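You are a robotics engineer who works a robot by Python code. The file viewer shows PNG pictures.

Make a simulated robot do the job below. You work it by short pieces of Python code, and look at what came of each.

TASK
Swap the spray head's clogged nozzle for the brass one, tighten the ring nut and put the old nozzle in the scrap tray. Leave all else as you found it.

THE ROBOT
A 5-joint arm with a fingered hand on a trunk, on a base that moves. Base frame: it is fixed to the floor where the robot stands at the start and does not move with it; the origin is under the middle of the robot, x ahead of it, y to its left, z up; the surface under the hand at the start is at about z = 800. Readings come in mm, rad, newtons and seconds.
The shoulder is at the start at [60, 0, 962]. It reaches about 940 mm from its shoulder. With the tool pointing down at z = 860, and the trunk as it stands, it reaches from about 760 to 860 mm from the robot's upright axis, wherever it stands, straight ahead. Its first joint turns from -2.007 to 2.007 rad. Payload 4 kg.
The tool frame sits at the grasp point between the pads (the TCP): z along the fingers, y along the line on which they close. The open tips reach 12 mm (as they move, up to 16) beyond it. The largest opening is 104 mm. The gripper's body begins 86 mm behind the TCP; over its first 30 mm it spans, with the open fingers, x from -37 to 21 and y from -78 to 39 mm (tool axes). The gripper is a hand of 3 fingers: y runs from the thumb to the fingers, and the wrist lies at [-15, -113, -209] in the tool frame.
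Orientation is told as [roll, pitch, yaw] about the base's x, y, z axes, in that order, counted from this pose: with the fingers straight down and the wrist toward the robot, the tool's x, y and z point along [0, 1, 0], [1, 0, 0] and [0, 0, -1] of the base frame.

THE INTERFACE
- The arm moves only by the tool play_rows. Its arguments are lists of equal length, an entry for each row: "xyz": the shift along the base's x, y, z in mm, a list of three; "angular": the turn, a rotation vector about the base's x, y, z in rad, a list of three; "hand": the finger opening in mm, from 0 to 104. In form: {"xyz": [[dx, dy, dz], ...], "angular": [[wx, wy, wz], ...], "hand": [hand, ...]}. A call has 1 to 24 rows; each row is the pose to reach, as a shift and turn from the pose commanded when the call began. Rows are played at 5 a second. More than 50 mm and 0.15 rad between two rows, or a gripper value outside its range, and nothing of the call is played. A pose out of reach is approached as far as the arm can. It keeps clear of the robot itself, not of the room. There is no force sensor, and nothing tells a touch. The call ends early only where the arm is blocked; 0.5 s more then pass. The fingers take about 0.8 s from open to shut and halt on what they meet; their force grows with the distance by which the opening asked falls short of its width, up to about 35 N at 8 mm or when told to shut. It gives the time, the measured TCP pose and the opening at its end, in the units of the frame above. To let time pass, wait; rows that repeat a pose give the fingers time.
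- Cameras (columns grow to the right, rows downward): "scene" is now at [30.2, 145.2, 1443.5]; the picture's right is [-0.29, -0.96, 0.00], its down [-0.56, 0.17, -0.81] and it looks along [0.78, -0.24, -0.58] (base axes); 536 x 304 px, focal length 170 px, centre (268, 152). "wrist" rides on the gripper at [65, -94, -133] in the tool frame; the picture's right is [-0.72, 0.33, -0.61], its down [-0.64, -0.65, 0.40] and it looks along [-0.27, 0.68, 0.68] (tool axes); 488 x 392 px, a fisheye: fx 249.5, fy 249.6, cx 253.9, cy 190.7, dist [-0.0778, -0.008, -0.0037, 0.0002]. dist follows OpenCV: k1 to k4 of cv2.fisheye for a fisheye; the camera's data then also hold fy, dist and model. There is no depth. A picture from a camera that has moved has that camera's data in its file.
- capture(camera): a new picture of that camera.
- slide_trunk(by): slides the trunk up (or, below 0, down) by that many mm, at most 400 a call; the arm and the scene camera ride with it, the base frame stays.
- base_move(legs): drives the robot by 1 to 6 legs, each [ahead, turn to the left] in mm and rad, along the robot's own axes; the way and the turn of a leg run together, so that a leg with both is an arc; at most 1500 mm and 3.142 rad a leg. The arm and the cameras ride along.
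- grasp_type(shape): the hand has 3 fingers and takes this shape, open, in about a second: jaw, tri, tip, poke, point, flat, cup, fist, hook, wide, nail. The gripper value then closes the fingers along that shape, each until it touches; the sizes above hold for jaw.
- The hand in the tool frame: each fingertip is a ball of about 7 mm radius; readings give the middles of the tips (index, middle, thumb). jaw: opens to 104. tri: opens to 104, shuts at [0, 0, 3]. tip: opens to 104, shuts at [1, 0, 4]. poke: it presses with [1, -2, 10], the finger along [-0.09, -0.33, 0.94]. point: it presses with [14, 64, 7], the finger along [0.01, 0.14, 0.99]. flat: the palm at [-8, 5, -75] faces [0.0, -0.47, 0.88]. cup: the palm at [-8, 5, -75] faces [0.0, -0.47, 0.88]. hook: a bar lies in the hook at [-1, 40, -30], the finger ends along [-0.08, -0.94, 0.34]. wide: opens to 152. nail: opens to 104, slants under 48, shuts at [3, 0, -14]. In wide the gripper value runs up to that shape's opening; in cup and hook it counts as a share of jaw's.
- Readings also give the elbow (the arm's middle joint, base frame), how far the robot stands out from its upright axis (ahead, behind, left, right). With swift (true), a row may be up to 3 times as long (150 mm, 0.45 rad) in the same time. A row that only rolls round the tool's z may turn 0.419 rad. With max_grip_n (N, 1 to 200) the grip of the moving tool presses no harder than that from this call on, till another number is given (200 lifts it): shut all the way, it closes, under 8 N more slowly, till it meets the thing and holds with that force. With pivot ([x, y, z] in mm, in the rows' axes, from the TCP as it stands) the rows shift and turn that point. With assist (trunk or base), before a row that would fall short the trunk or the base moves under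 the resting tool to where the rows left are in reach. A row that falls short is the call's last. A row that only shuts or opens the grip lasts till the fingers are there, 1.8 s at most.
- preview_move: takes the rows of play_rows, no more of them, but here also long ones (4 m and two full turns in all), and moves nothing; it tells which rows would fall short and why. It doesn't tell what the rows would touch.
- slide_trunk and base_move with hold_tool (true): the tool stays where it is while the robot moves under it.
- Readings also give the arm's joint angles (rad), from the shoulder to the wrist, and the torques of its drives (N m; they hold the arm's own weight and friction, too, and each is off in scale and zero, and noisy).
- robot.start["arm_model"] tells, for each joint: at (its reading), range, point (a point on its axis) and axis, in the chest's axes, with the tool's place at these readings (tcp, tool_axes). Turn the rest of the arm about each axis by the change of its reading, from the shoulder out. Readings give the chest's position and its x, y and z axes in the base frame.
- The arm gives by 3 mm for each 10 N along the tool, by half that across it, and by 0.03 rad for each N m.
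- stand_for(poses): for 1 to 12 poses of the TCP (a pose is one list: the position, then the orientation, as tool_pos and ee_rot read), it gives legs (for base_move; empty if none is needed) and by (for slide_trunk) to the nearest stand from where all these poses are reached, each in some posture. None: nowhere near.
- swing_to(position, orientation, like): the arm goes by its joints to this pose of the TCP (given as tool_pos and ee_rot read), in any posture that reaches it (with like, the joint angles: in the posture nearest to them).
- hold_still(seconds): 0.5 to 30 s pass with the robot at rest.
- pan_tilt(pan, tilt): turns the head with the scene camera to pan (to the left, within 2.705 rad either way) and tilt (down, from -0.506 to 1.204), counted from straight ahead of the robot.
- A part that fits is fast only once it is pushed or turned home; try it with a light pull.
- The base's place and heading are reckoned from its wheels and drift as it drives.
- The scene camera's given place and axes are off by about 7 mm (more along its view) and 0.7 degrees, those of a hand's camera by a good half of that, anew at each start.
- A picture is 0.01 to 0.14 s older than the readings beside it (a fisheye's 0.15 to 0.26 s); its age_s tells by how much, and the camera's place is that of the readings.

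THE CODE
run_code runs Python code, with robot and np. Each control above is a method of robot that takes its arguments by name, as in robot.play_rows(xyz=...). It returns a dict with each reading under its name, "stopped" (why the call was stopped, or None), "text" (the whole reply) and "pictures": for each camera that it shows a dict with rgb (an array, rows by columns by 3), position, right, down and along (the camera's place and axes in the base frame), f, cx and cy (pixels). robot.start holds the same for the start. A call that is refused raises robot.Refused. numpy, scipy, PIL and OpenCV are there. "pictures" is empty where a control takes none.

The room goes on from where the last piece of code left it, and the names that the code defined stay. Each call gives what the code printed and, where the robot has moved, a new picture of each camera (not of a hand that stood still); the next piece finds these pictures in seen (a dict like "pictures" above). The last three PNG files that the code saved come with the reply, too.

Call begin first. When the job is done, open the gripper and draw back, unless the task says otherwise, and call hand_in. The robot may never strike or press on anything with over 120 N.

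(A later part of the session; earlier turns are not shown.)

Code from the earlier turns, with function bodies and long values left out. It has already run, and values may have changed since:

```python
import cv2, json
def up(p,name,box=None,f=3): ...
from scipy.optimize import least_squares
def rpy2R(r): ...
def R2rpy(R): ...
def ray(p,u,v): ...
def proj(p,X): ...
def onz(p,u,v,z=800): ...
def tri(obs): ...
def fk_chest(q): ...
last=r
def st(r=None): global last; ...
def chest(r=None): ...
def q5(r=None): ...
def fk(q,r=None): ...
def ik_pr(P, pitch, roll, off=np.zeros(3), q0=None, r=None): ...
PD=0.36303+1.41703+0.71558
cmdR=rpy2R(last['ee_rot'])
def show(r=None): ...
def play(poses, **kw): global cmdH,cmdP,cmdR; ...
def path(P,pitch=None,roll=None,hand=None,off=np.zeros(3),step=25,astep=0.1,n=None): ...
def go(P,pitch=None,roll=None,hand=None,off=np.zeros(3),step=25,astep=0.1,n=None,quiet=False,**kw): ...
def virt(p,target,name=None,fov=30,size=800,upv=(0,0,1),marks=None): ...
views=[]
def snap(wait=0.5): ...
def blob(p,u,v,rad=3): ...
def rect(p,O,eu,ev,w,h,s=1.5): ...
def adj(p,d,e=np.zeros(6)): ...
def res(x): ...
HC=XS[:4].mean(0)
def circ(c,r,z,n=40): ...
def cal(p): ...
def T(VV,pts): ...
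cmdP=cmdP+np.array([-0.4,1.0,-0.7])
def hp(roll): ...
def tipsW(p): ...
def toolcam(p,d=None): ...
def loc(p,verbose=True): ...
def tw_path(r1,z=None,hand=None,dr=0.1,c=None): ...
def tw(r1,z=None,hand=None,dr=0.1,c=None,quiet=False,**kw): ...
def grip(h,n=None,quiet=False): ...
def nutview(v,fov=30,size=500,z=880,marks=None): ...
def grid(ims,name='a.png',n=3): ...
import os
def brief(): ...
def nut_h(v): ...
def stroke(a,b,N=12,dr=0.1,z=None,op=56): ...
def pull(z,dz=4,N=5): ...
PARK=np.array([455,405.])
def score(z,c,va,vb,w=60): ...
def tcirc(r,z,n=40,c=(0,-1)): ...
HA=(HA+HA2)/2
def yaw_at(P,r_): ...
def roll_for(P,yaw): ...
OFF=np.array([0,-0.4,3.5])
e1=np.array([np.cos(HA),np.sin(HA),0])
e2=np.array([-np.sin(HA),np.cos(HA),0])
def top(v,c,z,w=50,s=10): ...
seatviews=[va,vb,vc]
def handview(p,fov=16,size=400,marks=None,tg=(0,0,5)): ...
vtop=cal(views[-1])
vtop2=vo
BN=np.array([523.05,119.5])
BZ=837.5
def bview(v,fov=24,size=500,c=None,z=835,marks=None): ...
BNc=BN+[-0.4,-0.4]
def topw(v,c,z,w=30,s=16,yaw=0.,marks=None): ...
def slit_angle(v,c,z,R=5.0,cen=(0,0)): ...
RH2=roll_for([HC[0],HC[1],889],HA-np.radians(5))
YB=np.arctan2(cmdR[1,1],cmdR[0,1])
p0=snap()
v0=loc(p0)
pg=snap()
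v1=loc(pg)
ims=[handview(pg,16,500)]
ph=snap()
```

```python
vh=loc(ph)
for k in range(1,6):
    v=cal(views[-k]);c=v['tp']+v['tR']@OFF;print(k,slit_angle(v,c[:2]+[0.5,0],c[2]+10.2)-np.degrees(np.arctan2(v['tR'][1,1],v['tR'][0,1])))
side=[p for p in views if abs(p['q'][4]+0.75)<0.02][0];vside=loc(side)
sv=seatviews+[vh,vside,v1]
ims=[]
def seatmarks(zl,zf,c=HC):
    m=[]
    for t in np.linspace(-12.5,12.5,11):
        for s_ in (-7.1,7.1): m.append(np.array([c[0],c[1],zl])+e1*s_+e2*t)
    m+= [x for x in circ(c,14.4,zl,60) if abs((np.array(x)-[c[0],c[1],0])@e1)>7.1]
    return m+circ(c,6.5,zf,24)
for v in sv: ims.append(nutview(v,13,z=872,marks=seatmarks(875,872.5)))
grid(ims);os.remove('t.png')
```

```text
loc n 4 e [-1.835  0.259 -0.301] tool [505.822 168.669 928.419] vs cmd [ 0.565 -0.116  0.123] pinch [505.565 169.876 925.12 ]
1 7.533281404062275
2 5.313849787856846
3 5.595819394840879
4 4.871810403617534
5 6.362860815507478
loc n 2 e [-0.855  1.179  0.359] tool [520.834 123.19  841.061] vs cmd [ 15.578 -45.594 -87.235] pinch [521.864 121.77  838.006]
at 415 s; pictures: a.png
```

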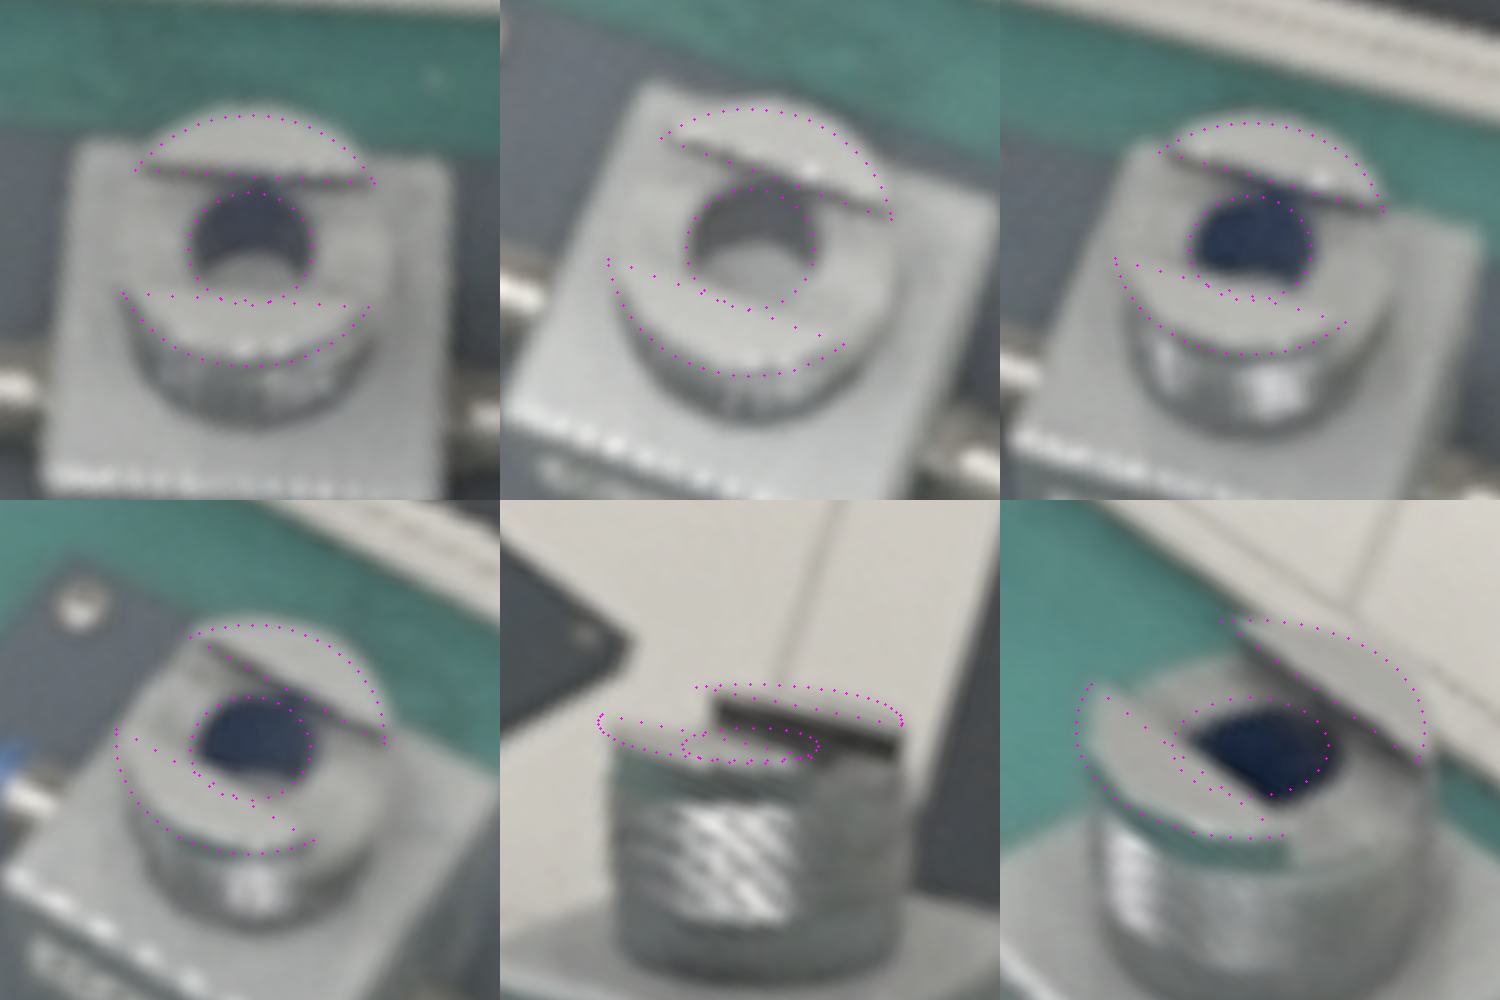

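```python
SC=HC+1.0*e1
ims=[nutview(v,13,z=872,marks=seatmarks(874.3,871.3,SC)) for v in (sv[0],sv[4],sv[5])]
ST=v1['tR'].T@(np.array([521.7,120.8,806.4])-v1['tp']);print('stem in tool',ST)
KB=v1['tR'].T@(np.array([522.2,120.6,818.6])-v1['tp'])
RH3=roll_for([HC[0],HC[1],895],HA-np.radians(5.8));print(RH3)
go([SC[0],SC[1],895],off=ST,roll=RH3,pitch=hp(RH3),step=12,quiet=True)
v=loc(snap());print('stem',v['tp']+v['tR']@ST-SC)
ims.append(nutview(v,22,z=880,marks=seatmarks(874.3,871.3,SC)))
go([SC[0],SC[1],884],off=ST,step=4,quiet=True)
v=loc(snap());print('stem',v['tp']+v['tR']@ST-SC)
ims.append(nutview(v,22,z=880,marks=seatmarks(874.3,871.3,SC)))
go([SC[0],SC[1],878],off=ST,step=3,quiet=True);brief()
v=loc(snap());print('stem',v['tp']+v['tR']@ST-SC)
ims.append(nutview(v,22,z=880,marks=seatmarks(874.3,871.3,SC)))
c=v['tp']+v['tR']@OFF;print(slit_angle(v,c[:2]+[0.5,0],c[2]+10.2))
grid(ims);os.remove('t.png')
```

```text
stem in tool [-10.245  -0.296  32.784]
0.5528833123614274
loc n 3 e [ 0.004  0.161 -0.641] tool [503.734 275.877 929.046] vs cmd [-0.417 -1.368 -0.255] pinch [503.243 277.063 925.765]
stem [-0.57  -1.424 86.57 ]
loc n 3 e [-1.665 -0.317 -0.786] tool [503.89  276.706 918.269] vs cmd [-0.265 -0.544 -0.031] pinch [503.399 277.891 914.988]
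stem [-0.392 -0.592 75.794]
roll 0.55 w 7.0 idx [ 1.  11.1  3.6] th [ -0.5 -10.7   3.4] tq [-0.56, -10.71, -7.77, -0.9, 0.23] ep [ 0.4 -0.   0.7] er [-1.  2. -2.] 
loc n 3 e [-0.559 -0.528 -0.653] tool [504.234 277.011 912.797] vs cmd [ 0.079 -0.238  0.496] pinch [503.747 278.195 909.515]
stem [-0.015 -0.295 70.32 ]
8.720087468293514
at 421 s; pictures: scene, wrist, a.png
```

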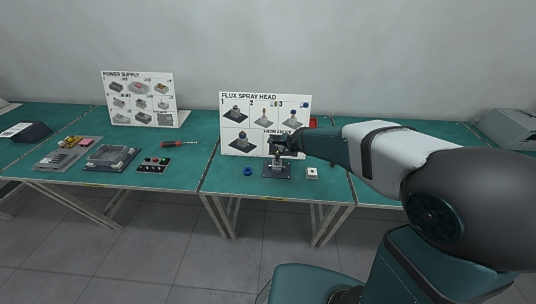

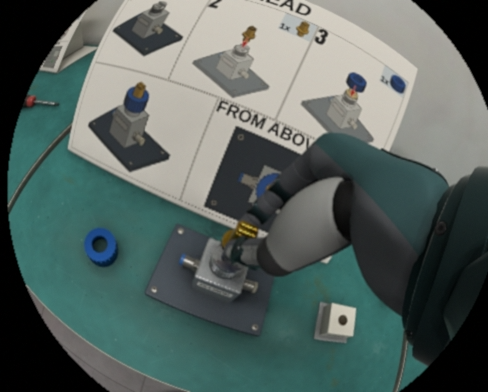

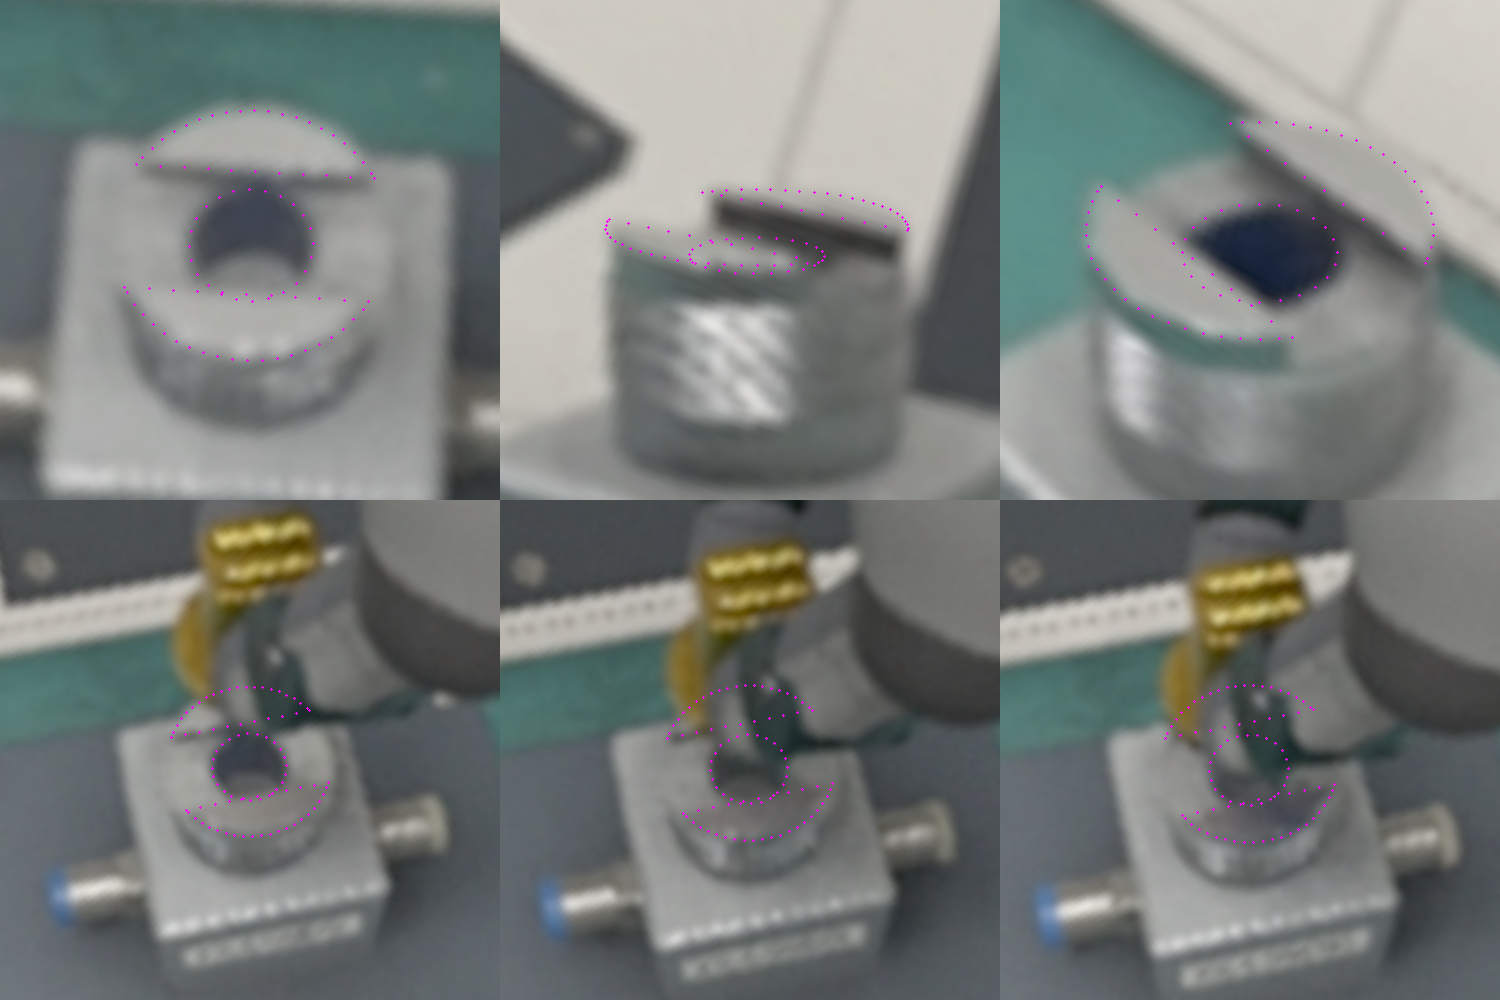

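```python
def load(): return last['joint torques'][1]+last['joint torques'][3]
log=[];ims=[]
for z in np.arange(876.5,856.9,-1.5):
    go([SC[0],SC[1]+0.2,z],off=ST,n=1,quiet=True);print(z,'load %.1f'%load(),end=' ');brief()
    log.append(load())
    if len(log)%3==0: ims.append(handview(snap(),20,400))
    if len(log)>2 and log[-1]-np.median(log[:-1])>1.4: break
p=snap();v=loc(p);print('stem',v['tp']+v['tR']@ST-[SC[0],SC[1],0])
ims.append(handview(p,20,400));grid(ims)
```

```text
876.5 load -17.9 roll 0.55 w 6.8 idx [ 1.  11.1  3.6] th [ -0.5 -10.7   3.4] tq [-0.37, -10.17, -7.68, -0.99, 0.24] ep [ 0.4  0.1 -0.7] er [-1.  2. -3.] 
875.0 load -18.1 roll 0.55 w 6.8 idx [ 1.  11.1  3.6] th [ -0.5 -10.7   3.4] tq [-0.5, -10.46, -7.66, -0.98, 0.2] ep [ 1.1  0.4 -0.2] er [-1.  2. -3.] 
873.5 load -18.2 roll 0.55 w 6.8 idx [ 1.  11.1  3.6] th [ -0.5 -10.7   3.4] tq [-0.47, -10.59, -7.62, -0.99, 0.19] ep [0.6 0.1 0.4] er [-1.  2. -3.] 
872.0 load -18.2 roll 0.55 w 6.0 idx [ 1.  11.1  3.6] th [ -0.5 -10.7   3.4] tq [-0.57, -10.41, -7.83, -1.0, 0.26] ep [-0.8 -0.1 -0.2] er [-1.  2. -3.] 
870.5 load -17.8 roll 0.55 w 6.0 idx [ 1.  11.1  3.6] th [ -0.5 -10.7   3.4] tq [-0.67, -10.38, -7.46, -0.99, 0.25] ep [0.9 0.6 0.4] er [-1.  2. -3.] 
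869.0 load -18.3 roll 0.55 w 6.0 idx [ 1.  11.1  3.6] th [ -0.5 -10.7   3.4] tq [-0.6, -10.82, -7.5, -0.96, 0.24] ep [ 0.7 -0.6 -0.6] er [-1.  2. -3.] 
867.5 load -18.4 roll 0.55 w 6.0 idx [ 1.  11.1  3.6] th [ -0.5 -10.7   3.4] tq [-0.64, -10.92, -7.53, -0.99, 0.25] ep [ 1.   0.9 -1.2] er [-1.  2. -3.] 
866.0 load -18.1 roll 0.55 w 6.0 idx [ 1.  11.1  3.6] th [ -0.5 -10.7   3.4] tq [-0.48, -10.7, -7.38, -0.99, 0.23] ep [ 1.3  0.7 -0.2] er [-1.  2. -3.] 
864.5 load -18.5 roll 0.55 w 6.0 idx [ 1.  11.1  3.6] th [ -0.5 -10.7   3.4] tq [-0.5, -10.67, -7.81, -1.0, 0.22] ep [ 0.2  0.2 -0.4] er [-1.  2. -3.] 
863.0 load -19.1 roll 0.55 w 6.0 idx [ 1.  11.1  3.6] th [ -0.5 -10.7   3.4] tq [-0.8, -11.13, -7.93, -0.98, 0.27] ep [ 1.2  2.3 -0.1] er [-1.  4. -3.] 
861.5 load -17.8 roll 0.55 w 6.0 idx [ 1.  11.1  3.6] th [ -0.5 -10.7   3.4] tq [-0.81, -10.4, -7.35, -0.99, 0.24] ep [ 0.5  1.8 -1. ] er [-1.  2. -3.] 
860.0 load -18.7 roll 0.55 w 6.0 idx [ 1.  11.1  3.6] th [ -0.5 -10.7   3.4] tq [-0.65, -11.07, -7.63, -0.99, 0.23] ep [ 0.5 -0.9 -1.7] er [-1.  2. -3.] 
858.5 load -18.3 roll 0.55 w 6.0 idx [ 1.  11.1  3.6] th [ -0.5 -10.7   3.4] tq [-0.43, -10.85, -7.41, -1.0, 0.22] ep [ 1.   0.8 -0.1] er [-1.  2. -3.] 
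857.0 load -18.1 roll 0.55 w 6.0 idx [ 1.  11.1  3.6] th [ -0.5 -10.7   3.4] tq [-0.23, -10.47, -7.59, -0.73, 0.18] ep [0.4 0.4 0.3] er [-1.  2. -3.] 
loc n 3 e [-0.864 -1.023 -0.807] tool [503.994 276.955 891.678] vs cmd [-0.161 -0.494  0.377] pinch [503.508 278.141 888.396]
stem [ -0.24   -0.328 857.376]
at 431 s; pictures: scene, wrist, a.png
```

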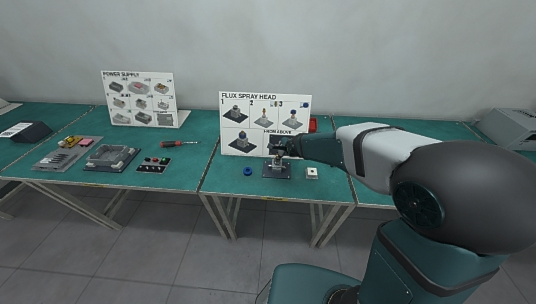

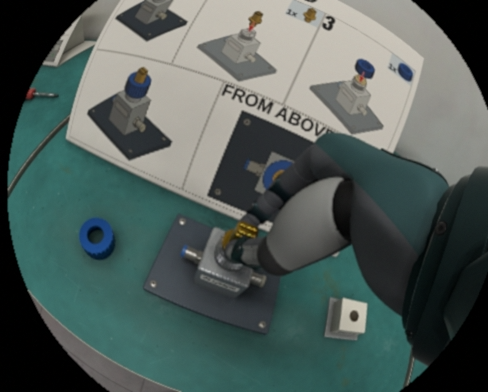

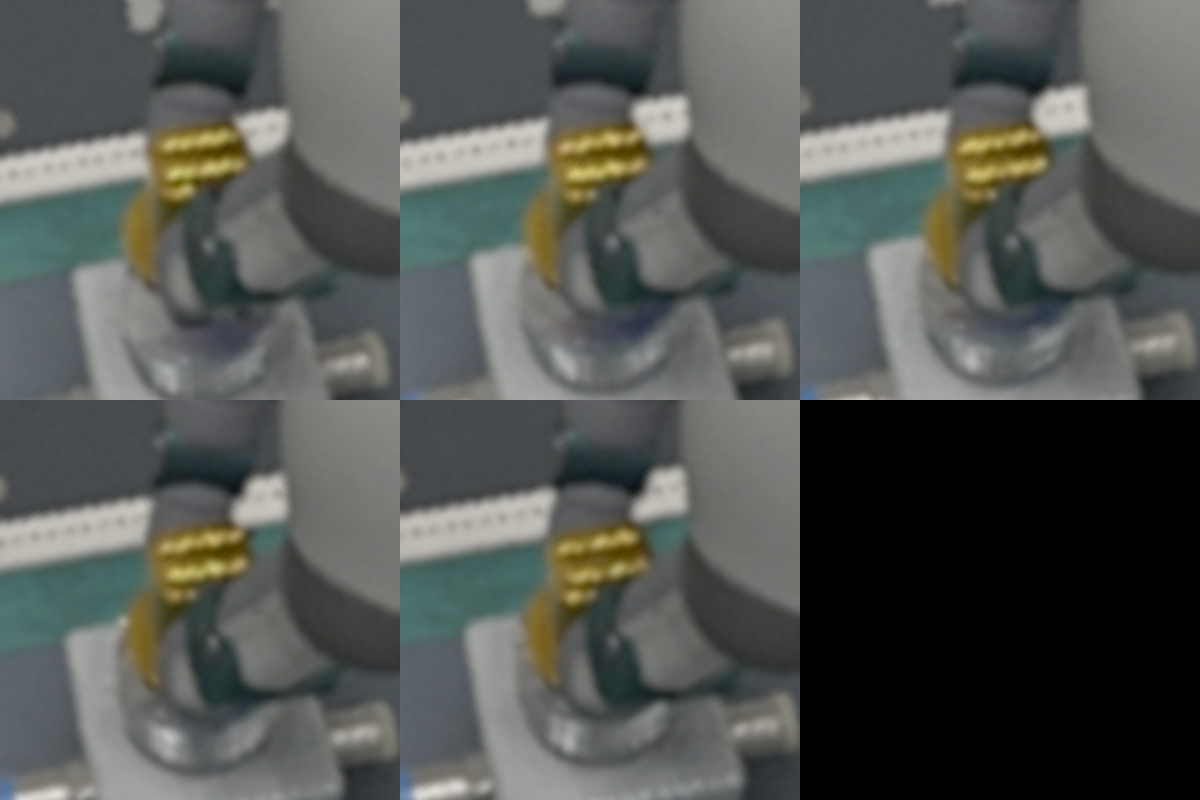

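```python
go([SC[0],SC[1]+0.2,855.5],off=ST,n=1,quiet=True);print('load %.1f'%load(),end=' ');brief()
play([(cmdP,cmdR,h) for h in (12,18,26,36)]);brief()
v=loc(snap());ims=[nutview(v,22,z=880,marks=circ(SC,13.2,876.5))]
go([SC[0],SC[1],925],off=OFF,step=6,quiet=True)
go([490,215,925],off=OFF,step=15,quiet=True);v=loc(snap());ims.append(nutview(v,18,z=880,marks=circ(SC,13.2,876.5)));print(slit_angle(v,SC,898.5))
go([500,150,890],off=OFF,roll=-0.5,pitch=hp(-0.5),step=15,quiet=True);v=loc(snap());ims.append(nutview(v,18,z=880))
go([515,130,865],off=OFF,roll=-0.7,pitch=hp(-0.7),step=10,quiet=True);v=loc(snap());ims.append(nutview(v,18,z=880))
grid(ims,n=2);os.remove('t.png')
```

```text
load -15.6 roll 0.55 w 5.8 idx [ 1.  11.1  3.6] th [ -0.5 -10.7   3.4] tq [-0.41, -9.44, -6.21, -0.57, 0.21] ep [0.6 0.5 1.6] er [-1.  2. -3.] 
roll 0.55 w 36.9 idx [ 0.6 24.8  4.3] th [ -0.7 -26.4   2.8] tq [-0.6, -10.71, -7.1, -0.88, 0.21] ep [0.6 0.6 0.4] er [ 2.  1. -5.] 
loc n 3 e [-0.621 -0.623 -1.057] tool [504.201 277.309 890.144] vs cmd [ 0.049 -0.141  0.343] pinch [503.718 278.491 886.861]
loc n 4 e [-1.49  -0.221 -0.739] tool [490.116 214.112 927.852] vs cmd [-0.241  0.343 -0.429] pinch [489.768 215.337 924.567]
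12.660895628114133
loc n 3 e [0.104 1.928 1.608] tool [499.615 152.886 892.778] vs cmd [ 0.051  1.806 -0.547] pinch [500.062 151.808 889.454]
loc n 3 e [-1.261  0.636  0.265] tool [514.653 133.968 867.824] vs cmd [ 0.575  2.621 -0.297] pinch [515.576 132.609 864.708]
at 442 s; pictures: scene, wrist, a.png
```

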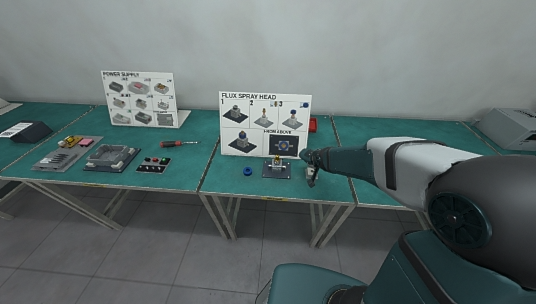

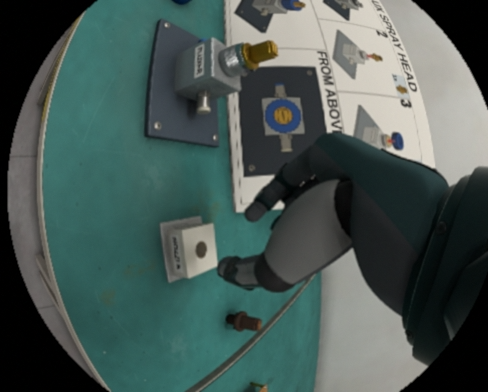

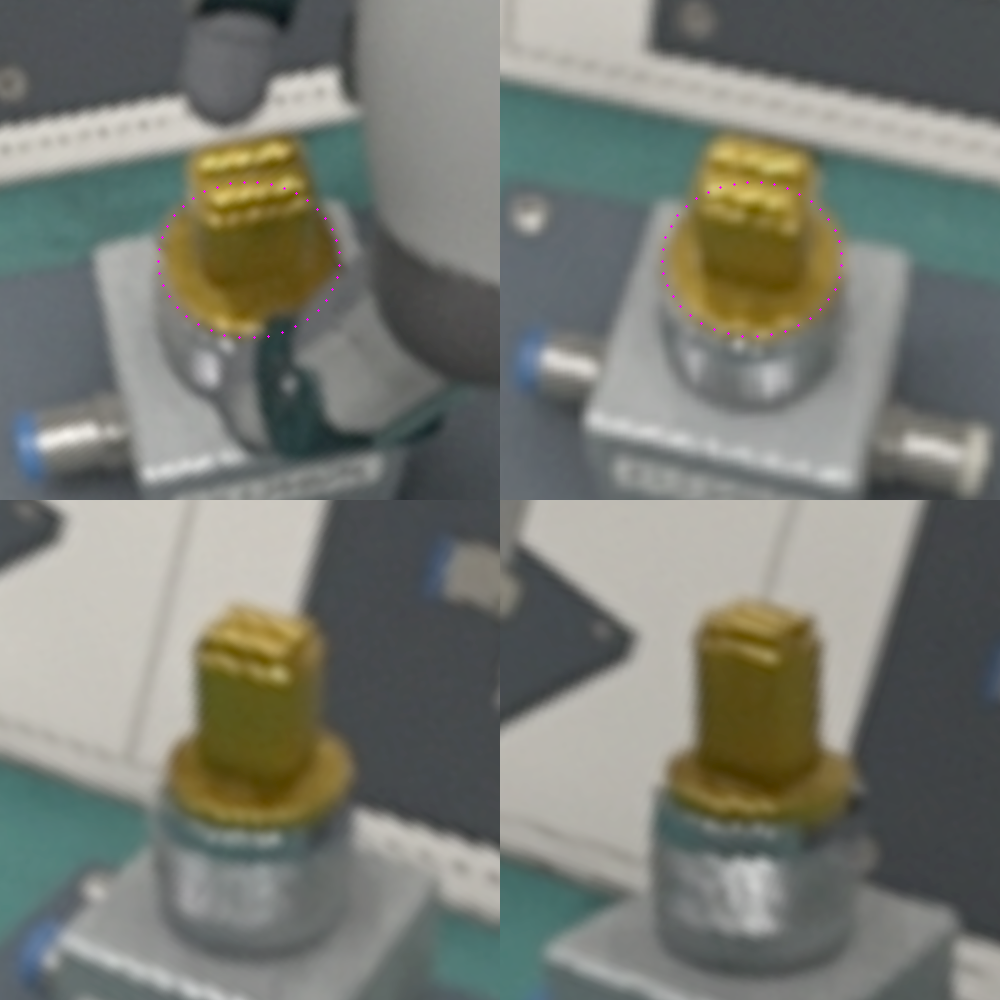

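```python
OFF=np.array([0,-0.5,3.1])
go([490,140,940],off=OFF,step=15,quiet=True)
go([470,220,945],off=OFF,roll=0,pitch=PD,hand=60,quiet=True)
go([PARK[0],PARK[1],945],off=OFF,quiet=True)
go([PARK[0]+0.7,PARK[1]-2,850],off=OFF,step=15,quiet=True)
p=snap();v=loc(p)
def fit_nut(v,c0,z,rad=9.3,verbose=True):
    # centre of the top hole: edge from blue face to dark hole
    c=np.array(c0[:2],float)
    for it in range(4):
        pts=[]
        for a in np.linspace(0,2*np.pi,36,endpoint=False):
            rr=np.arange(5,14,0.1);X=np.stack([c[0]+rr*np.cos(a),c[1]+rr*np.sin(a),np.full_like(rr,z)],1)
            uv=proj(v,X).astype(np.float32)
            col=cv2.remap(np.ascontiguousarray(v['rgb']).astype(np.float32),uv[None,:,0],uv[None,:,1],cv2.INTER_LINEAR)[0]
            b=col[:,2]-col[:,0]*0.5
            hi=np.median(b[-20:]);lo=np.min(b)
            if hi-lo<12 or (col[-10:,2]-col[-10:,0]).mean()<25: continue
            k=np.where(b<(hi+lo)/2)[0][-1];pts.append(X[k,:2])
        pts=np.array(pts)
        o=least_squares(lambda x:np.hypot(*(pts-x[:2]).T)-x[2],[c[0],c[1],rad],loss='soft_l1',f_scale=0.3);c=o.x[:2]
    if verbose: print('nut hole',o.x,len(pts),np.std(o.fun))
    return c
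cn=fit_nut(v,PARK+[0.7,-2],818.5);print('rel pinch',cn-(v['tp']+v['tR']@OFF)[:2])
virt(v,[cn[0],cn[1],812],'a.png',28,700,marks=circ(cn,19.7,800)+circ(cn,19.7,818.5)+circ(cn,9.3,818.5,20));
```

```text
loc n 1 e [-0.51  -1.066  0.006] tool [456.541 403.255 854.445] vs cmd [ 0.482 -0.094  1.345] pinch [456.205 402.894 851.344]
nut hole [456.064 402.954   9.661] 36 0.11390090560082433
rel pinch [-0.141  0.06 ]
at 451 s; pictures: scene, wrist, a.png
```

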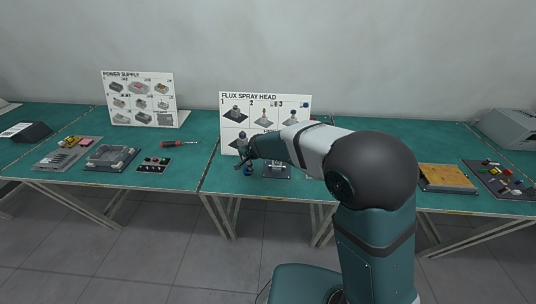

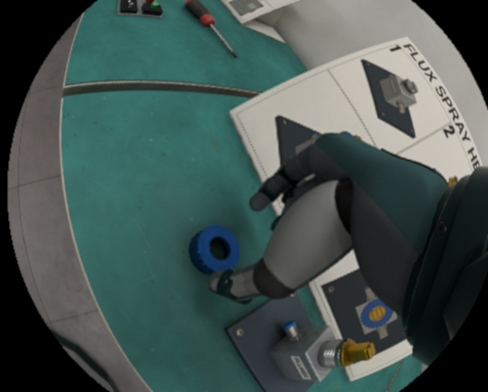

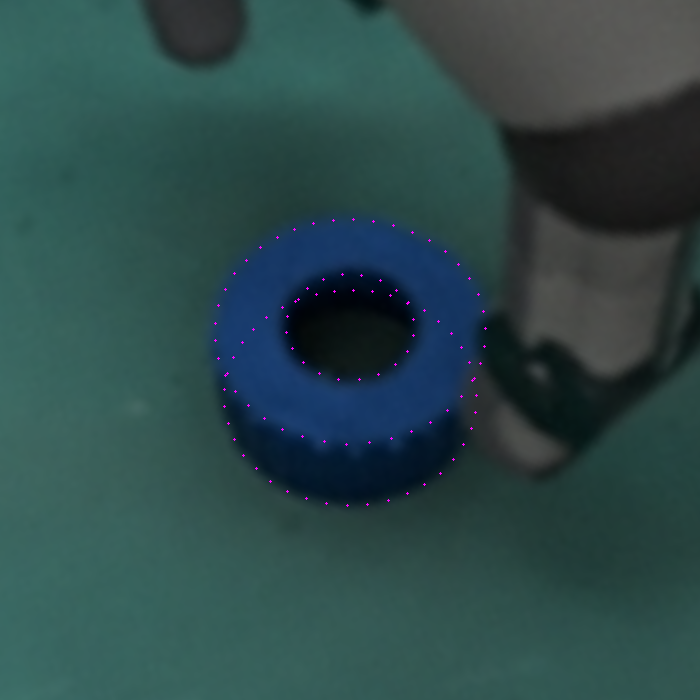

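```python
NP_=PARK+[0.7,-2]
go([NP_[0],NP_[1],812.5],off=OFF,step=6,quiet=True);brief()
grip(0,7,quiet=True);brief()
p=snap();vg=loc(p);cn=fit_nut(vg,NP_,818.5)
def intool(v,X): return v['tR'].T@(np.array(X)-v['tp'])
NT=intool(vg,[cn[0],cn[1],818.5]);print('nut top in tool',NT)
ims=[handview(p,24,600,marks=tcirc(19.7,NT[2],c=NT)+tcirc(19.7,NT[2]+18.5,c=NT)+tcirc(9.6,NT[2],20,c=NT))]
go([NP_[0],NP_[1],850],off=OFF,step=5,quiet=True);brief()
go([NP_[0],NP_[1],930],off=OFF,step=12,quiet=True);brief()
p=snap();v=loc(p);X=v['tp']+v['tR']@NT;cn=fit_nut(v,X,X[2]);NT2=intool(v,[cn[0],cn[1],X[2]]);print(NT2)
ims.append(handview(p,24,600,marks=tcirc(19.7,NT2[2],c=NT2)+tcirc(19.7,NT2[2]+18.5,c=NT2)+tcirc(9.6,NT2[2],20,c=NT2)))
grid(ims,n=2)
```

```text
roll 0.00 w 59.5 idx [-0.4 37.   3.8] th [ -0.2 -37.4   3.7] tq [-0.76, -14.77, -6.82, -0.77, 0.24] ep [ 0.2  1.3 -1. ] er [-2. -6.  6.] 
roll 0.00 w 37.3 idx [ 0.2 23.6  4.1] th [  0.4 -27.5   2.1] tq [-0.37, -14.09, -6.57, -0.83, 0.21] ep [ 0.2  1.3 -0.5] er [-2. -6.  6.] 
loc n 2 e [ 0.724 -0.184  1.017] tool [456.91  402.844 815.727] vs cmd [ 0.852 -0.504  0.127] pinch [456.568 402.486 812.626]
nut hole [455.588 401.49    9.448] 33 0.429680821583015
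nut top in tool [-0.064 -1.888 -2.776]
roll 0.00 w 35.6 idx [ 0.2 23.6  4.1] th [  0.4 -27.5   2.1] tq [-0.54, -13.87, -7.6, -0.76, 0.23] ep [-0.3  0.1  1.2] er [-2. -6.  7.] 
roll 0.00 w 35.6 idx [ 0.2 23.6  4.1] th [  0.4 -27.5   2.1] tq [-0.73, -12.7, -8.4, -0.73, 0.29] ep [ 1.3  0.1 -0.1] er [-1. -6.  4.] 
loc n 2 e [-0.085 -2.745  0.864] tool [457.161 402.579 932.727] vs cmd [ 1.103 -0.77  -0.373] pinch [456.823 402.22  929.626]
nut hole [455.349 400.7    10.205] 27 0.8751386806268061
[-0.098 -2.602 -2.777]
at 459 s; pictures: scene, wrist, a.png
```

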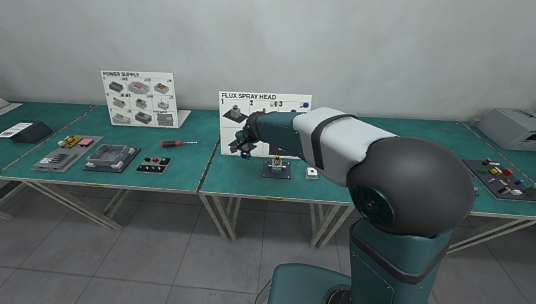

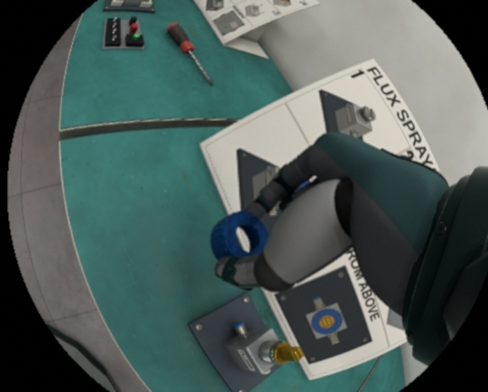

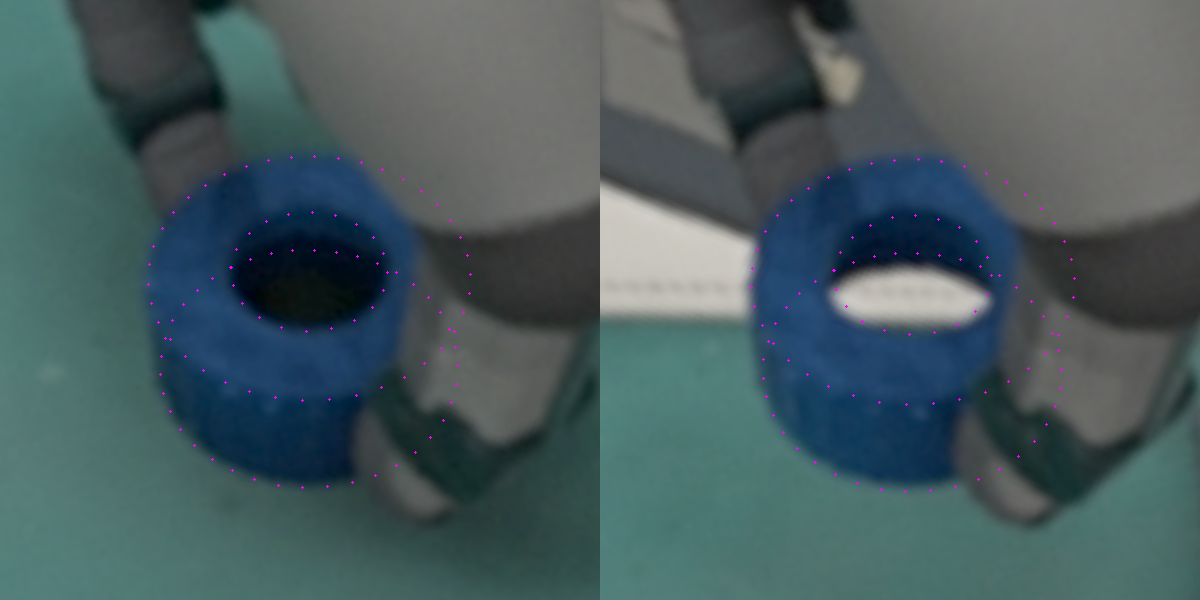

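```python
NB=NT+np.array([0,0,18.5])
go([SC[0],SC[1],917],off=NB,step=15,quiet=True)
v=loc(snap());print('nut',v['tp']+v['tR']@NB-[SC[0],SC[1],0]);ims=[nutview(v,30,z=895)]
go([SC[0],SC[1],903],off=NB,step=4,quiet=True)
v=loc(snap());er=v['tp']+v['tR']@NB-[SC[0],SC[1],0];print('nut',er);ims.append(nutview(v,30,z=895))
CC=SC[:2]-er[:2]*0.8
go([CC[0],CC[1],890],off=NB,step=3,quiet=True);print('load %.1f'%load(),end=' ');brief()
v=loc(snap());er=v['tp']+v['tR']@NB-[SC[0],SC[1],0];print('nut',er);ims.append(nutview(v,30,z=895))
grid(ims);os.remove('t.png')
```

```text
loc n 4 e [ 0.043 -1.036 -0.937] tool [506.376 280.085 932.456] vs cmd [ 1.05   0.038 -0.269] pinch [505.94  279.825 929.357]
nut [  1.017   0.012 916.736]
loc n 3 e [-1.194  0.308 -0.057] tool [505.942 280.51  917.45 ] vs cmd [ 0.613  0.463 -1.274] pinch [505.505 280.244 914.352]
nut [  0.583   0.408 901.733]
load -18.7 roll 0.00 w 35.6 idx [ 0.2 23.6  4.1] th [  0.4 -27.5   2.1] tq [-0.6, -10.9, -7.82, -0.9, 0.21] ep [ 0.3  1.7 -0.8] er [-2. -0.  0.] 
loc n 3 e [-0.347  1.092 -0.595] tool [505.136 280.543 904.831] vs cmd [ 0.275  0.821 -0.894] pinch [504.703 280.281 901.732]
nut [ -0.206   0.46  889.11 ]
at 465 s; pictures: scene, wrist, a.png
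```

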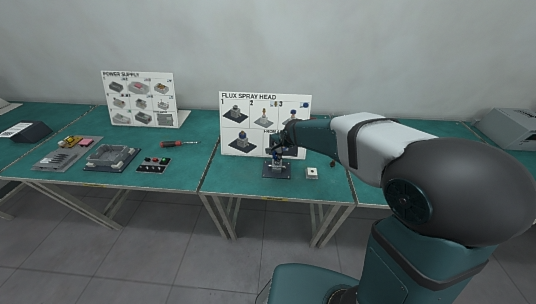

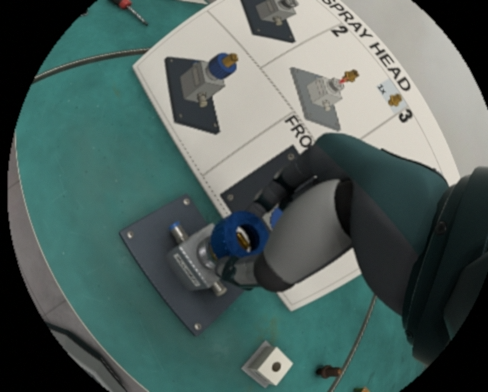

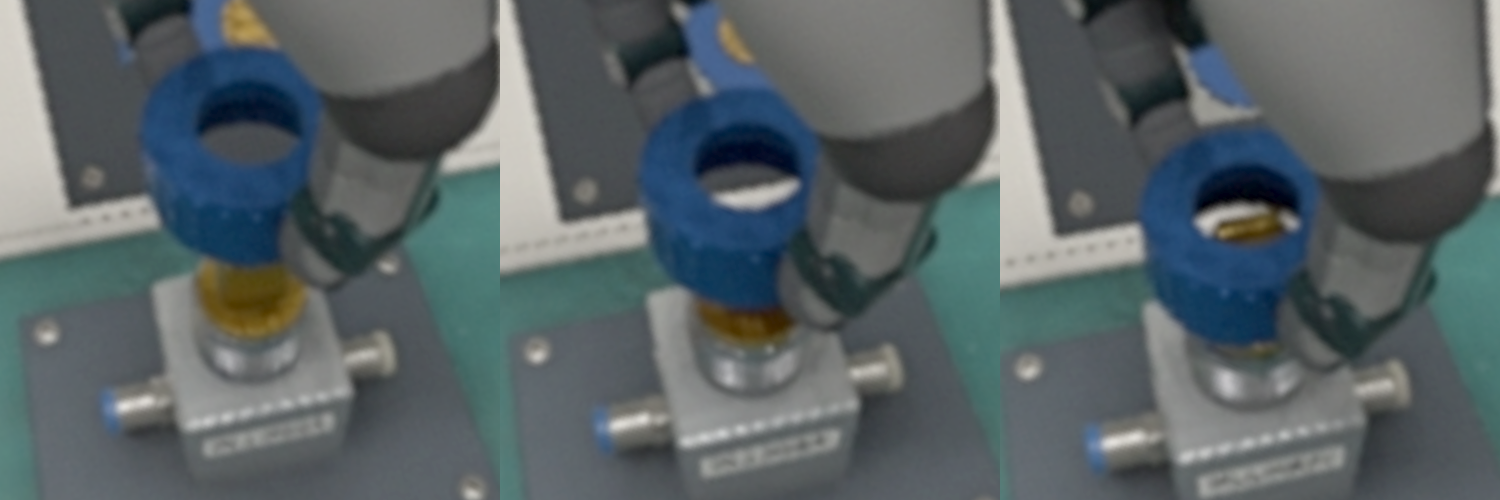

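```python
CC=CC-[0,0.3]
log=[];ims=[]
for z in np.arange(888,865.4,-1.5):
    go([CC[0],CC[1],z],off=NB,n=1,quiet=True);print(z,'load %.1f'%load(),end=' ');brief()
    log.append(load())
    if len(log)%4==0: ims.append(nutview(loc(snap(),False),28))
    if len(log)>2 and log[-1]-np.median(log[:-1])>1.5: break
p=snap();v=loc(p);print('nut',v['tp']+v['tR']@NB-[SC[0],SC[1],0],nut_h(v))
ims.append(nutview(v,28));grid(ims,n=2);os.remove('t.png')
```

```text
888.0 load -18.9 roll 0.00 w 33.6 idx [-0.5 24.4  4.2] th [  0.7 -25.9   2.4] tq [-0.57, -11.22, -7.71, -0.82, 0.21] ep [ 0.9  0.1 -1.1] er [-4. -1.  1.] 
886.5 load -19.4 roll 0.00 w 33.6 idx [-0.5 24.4  4.2] th [  0.7 -25.9   2.4] tq [-0.66, -11.48, -7.91, -0.78, 0.2] ep [ 1.6  0.2 -0.7] er [-4. -1.  1.] 
885.0 load -19.2 roll 0.00 w 34.3 idx [-0.7 23.   3.2] th [  1.1 -26.5   2.3] tq [-0.79, -11.44, -7.74, -0.86, 0.28] ep [0.9 0.5 1. ] er [-4. -1.  1.] 
883.5 load -19.1 roll 0.00 w 34.3 idx [-0.7 23.   3.2] th [  1.1 -26.5   2.3] tq [-0.85, -11.51, -7.64, -0.84, 0.24] ep [ 0.  -0.6 -1.5] er [-4. -1.  1.] 
882.0 load -19.2 roll 0.00 w 34.4 idx [-0.7 23.   3.2] th [ -0.1 -27.    3.2] tq [-0.56, -11.77, -7.41, -0.83, 0.24] ep [0.9 0.8 1. ] er [-4. -1.  1.] 
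880.5 load -18.9 roll 0.00 w 34.5 idx [-0.7 23.   3.2] th [ -1.  -25.8   2.2] tq [-0.53, -11.26, -7.59, -0.86, 0.22] ep [1.  0.1 1.3] er [-4. -1.  1.] 
879.0 load -18.9 roll 0.00 w 34.5 idx [-0.7 23.   3.2] th [ -1.  -25.8   2.2] tq [-0.62, -11.27, -7.58, -0.85, 0.22] ep [-0.2 -0.7  0.2] er [-4. -1.  1.] 
877.5 load -19.2 roll 0.00 w 35.6 idx [-0.7 23.   3.2] th [ -0.2 -26.    2.3] tq [-1.03, -11.56, -7.69, -0.89, 0.28] ep [-0.3 -0.8  1.5] er [-4. -1.  1.] 
876.0 load -20.0 roll 0.00 w 35.7 idx [-0.7 23.   3.2] th [  1.5 -25.7   2.1] tq [-0.88, -12.48, -7.5, -0.87, 0.23] ep [-0.3 -0.6 -0.1] er [-4. -1.  1.] 
874.5 load -19.2 roll 0.00 w 35.7 idx [-0.7 23.   3.2] th [  1.5 -25.7   2.1] tq [-0.56, -11.81, -7.35, -0.83, 0.24] ep [ 1.4 -0.5 -0.8] er [-4. -1.  1.] 
873.0 load -19.1 roll 0.00 w 34.5 idx [-0.7 23.   3.2] th [ -0.8 -26.9   2.7] tq [-0.55, -11.68, -7.45, -0.84, 0.21] ep [ 1.6  0.8 -0.2] er [-4. -1.  1.] 
871.5 load -19.0 roll 0.00 w 34.5 idx [-0.7 23.   3.2] th [ -0.8 -26.9   2.7] tq [-0.5, -11.51, -7.47, -0.85, 0.19] ep [ 0.6  0.7 -0.3] er [-4. -1.  1.] 
870.0 load -19.3 roll 0.00 w 35.4 idx [-0.7 23.   3.2] th [  0.8 -25.9   2.3] tq [-0.53, -11.7, -7.56, -0.84, 0.22] ep [-0.3  0.7  1.5] er [-4. -1.  1.] 
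868.5 load -19.6 roll 0.00 w 35.4 idx [-0.7 23.   3.2] th [  0.5 -27.2   2.3] tq [-0.44, -12.29, -7.35, -0.83, 0.22] ep [ 0.7  0.1 -0.5] er [-4. -1.  1.] 
867.0 load -17.4 roll 0.00 w 35.5 idx [-0.7 23.   3.2] th [  0.5 -27.2   2.3] tq [-0.73, -10.71, -6.65, -0.49, 0.23] ep [0.8 0.1 0.7] er [-3. -3.  1.] 
loc n 3 e [-0.723 -1.319 -0.682] tool [504.872 280.062 884.044] vs cmd [0.009 0.642 1.32 ] pinch [504.441 279.804 880.945]
nut [ -0.457  -0.004 868.321] 869.8
at 474 s; pictures: scene, wrist, a.png
```

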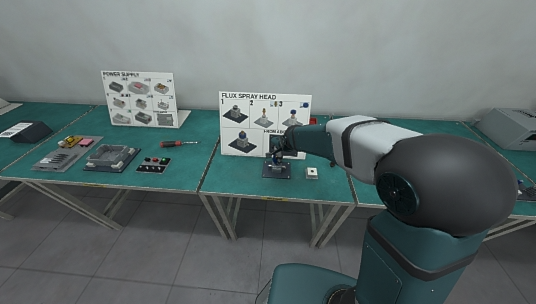

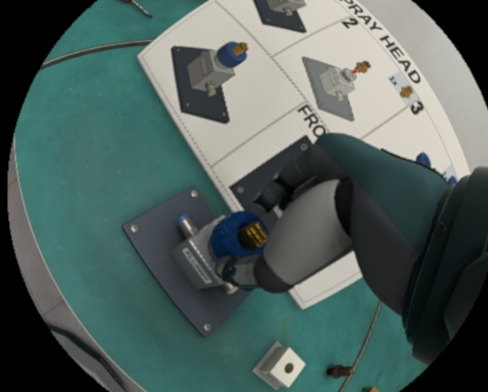

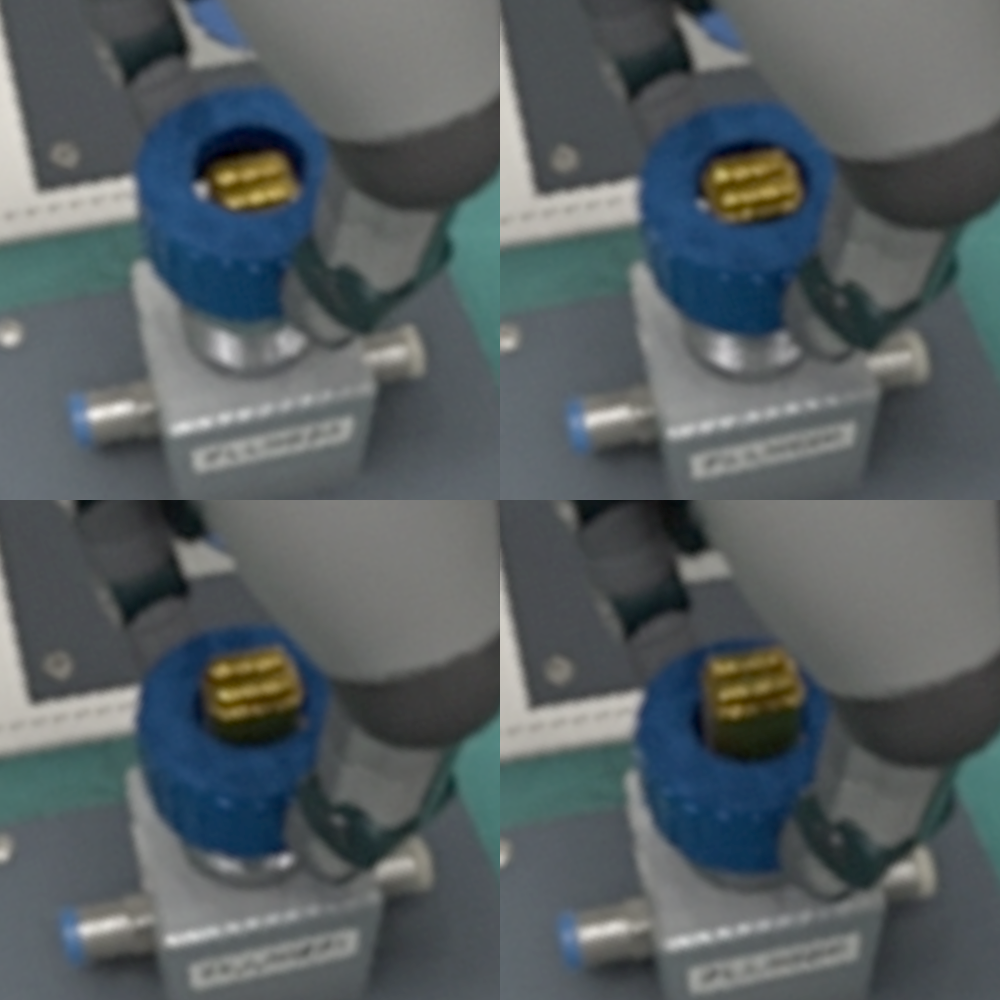

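```python
NC=np.array([502.9,279.4])
pc=cmdP+cmdR@OFF;print(pc)
tw(0.4,z=pc[2],c=pc[:2],dr=0.05,quiet=True);brief()
grip(56,quiet=True);v=loc(snap(),False);print(nut_h(v));ims=[nutview(v)]
back=20
for k in range(2):
    tw(-0.45,z=879,hand=56,dr=0.12,quiet=True)
    v=loc(snap(),False);print('back',back,'nut bottom',nut_h(v));ims.append(nutview(v))
    grip(0,8,quiet=True);brief()
    tw(-0.4,z=877.5,quiet=True)
    tw(0.45,z=877.5,dr=0.07,quiet=True);brief()
    grip(56,quiet=True);back+=44
d,i2=pull(878.5);ims.append(i2[1])
if d<1.5: grip(56,quiet=True)
grid(ims,n=2);os.remove('t.png')
```

```text
[504.433 279.166 879.624]
roll 0.40 w 35.8 idx [-0.7 23.   3.2] th [ -0.2 -25.7   2.2] tq [-0.06, -10.49, -6.08, -0.36, 0.12] ep [1.4 1.3 1.2] er [-4. -1.  5.] 
870.5
back 20 nut bottom 870.1
roll -0.45 w 34.4 idx [ 0.8 23.6  3.5] th [ -0.2 -26.3   2.9] tq [0.03, -12.13, -7.52, -0.67, 0.22] ep [ 0.1 -0.   0.6] er [ 2.  1. -2.] 
roll 0.45 w 34.2 idx [ 0.8 23.6  3.5] th [ -0.2 -26.3   2.9] tq [-1.05, -10.33, -5.12, 0.15, 0.18] ep [2.3 1.7 0.6] er [-3. -3.  3.] 
back 64 nut bottom 869.9
roll -0.45 w 33.2 idx [ 0.2 23.6  4.2] th [  0.1 -25.1   3.4] tq [-0.67, -11.46, -6.5, -0.29, 0.2] ep [ 0.9  0.7 -0.3] er [-0. -2. -4.] 
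roll 0.45 w 33.1 idx [-0.3 24.   3.5] th [  0.1 -25.6   2.9] tq [-0.87, -10.7, -5.3, -0.02, 0.2] ep [ 1.5  0.8 -0.8] er [-3. -7.  3.] 
roll 0.00 w 33.5 idx [ 0.4 24.1  4.2] th [ -0.4 -25.1   2.7] tq [-0.72, -11.81, -6.46, -0.23, 0.21] ep [ 0.1 -0.3  0.2] er [-1.  0. -4.] 
roll 0.00 w 33.5 idx [ 0.4 24.1  4.2] th [ -0.4 -25.1   2.7] tq [-0.52, -13.95, -8.44, -0.52, 0.24] ep [ 1.2 -0.6 -2. ] er [-2.  2. -4.] 
pull 869.9 869.9
at 502 s; pictures: scene, wrist, a.png
```

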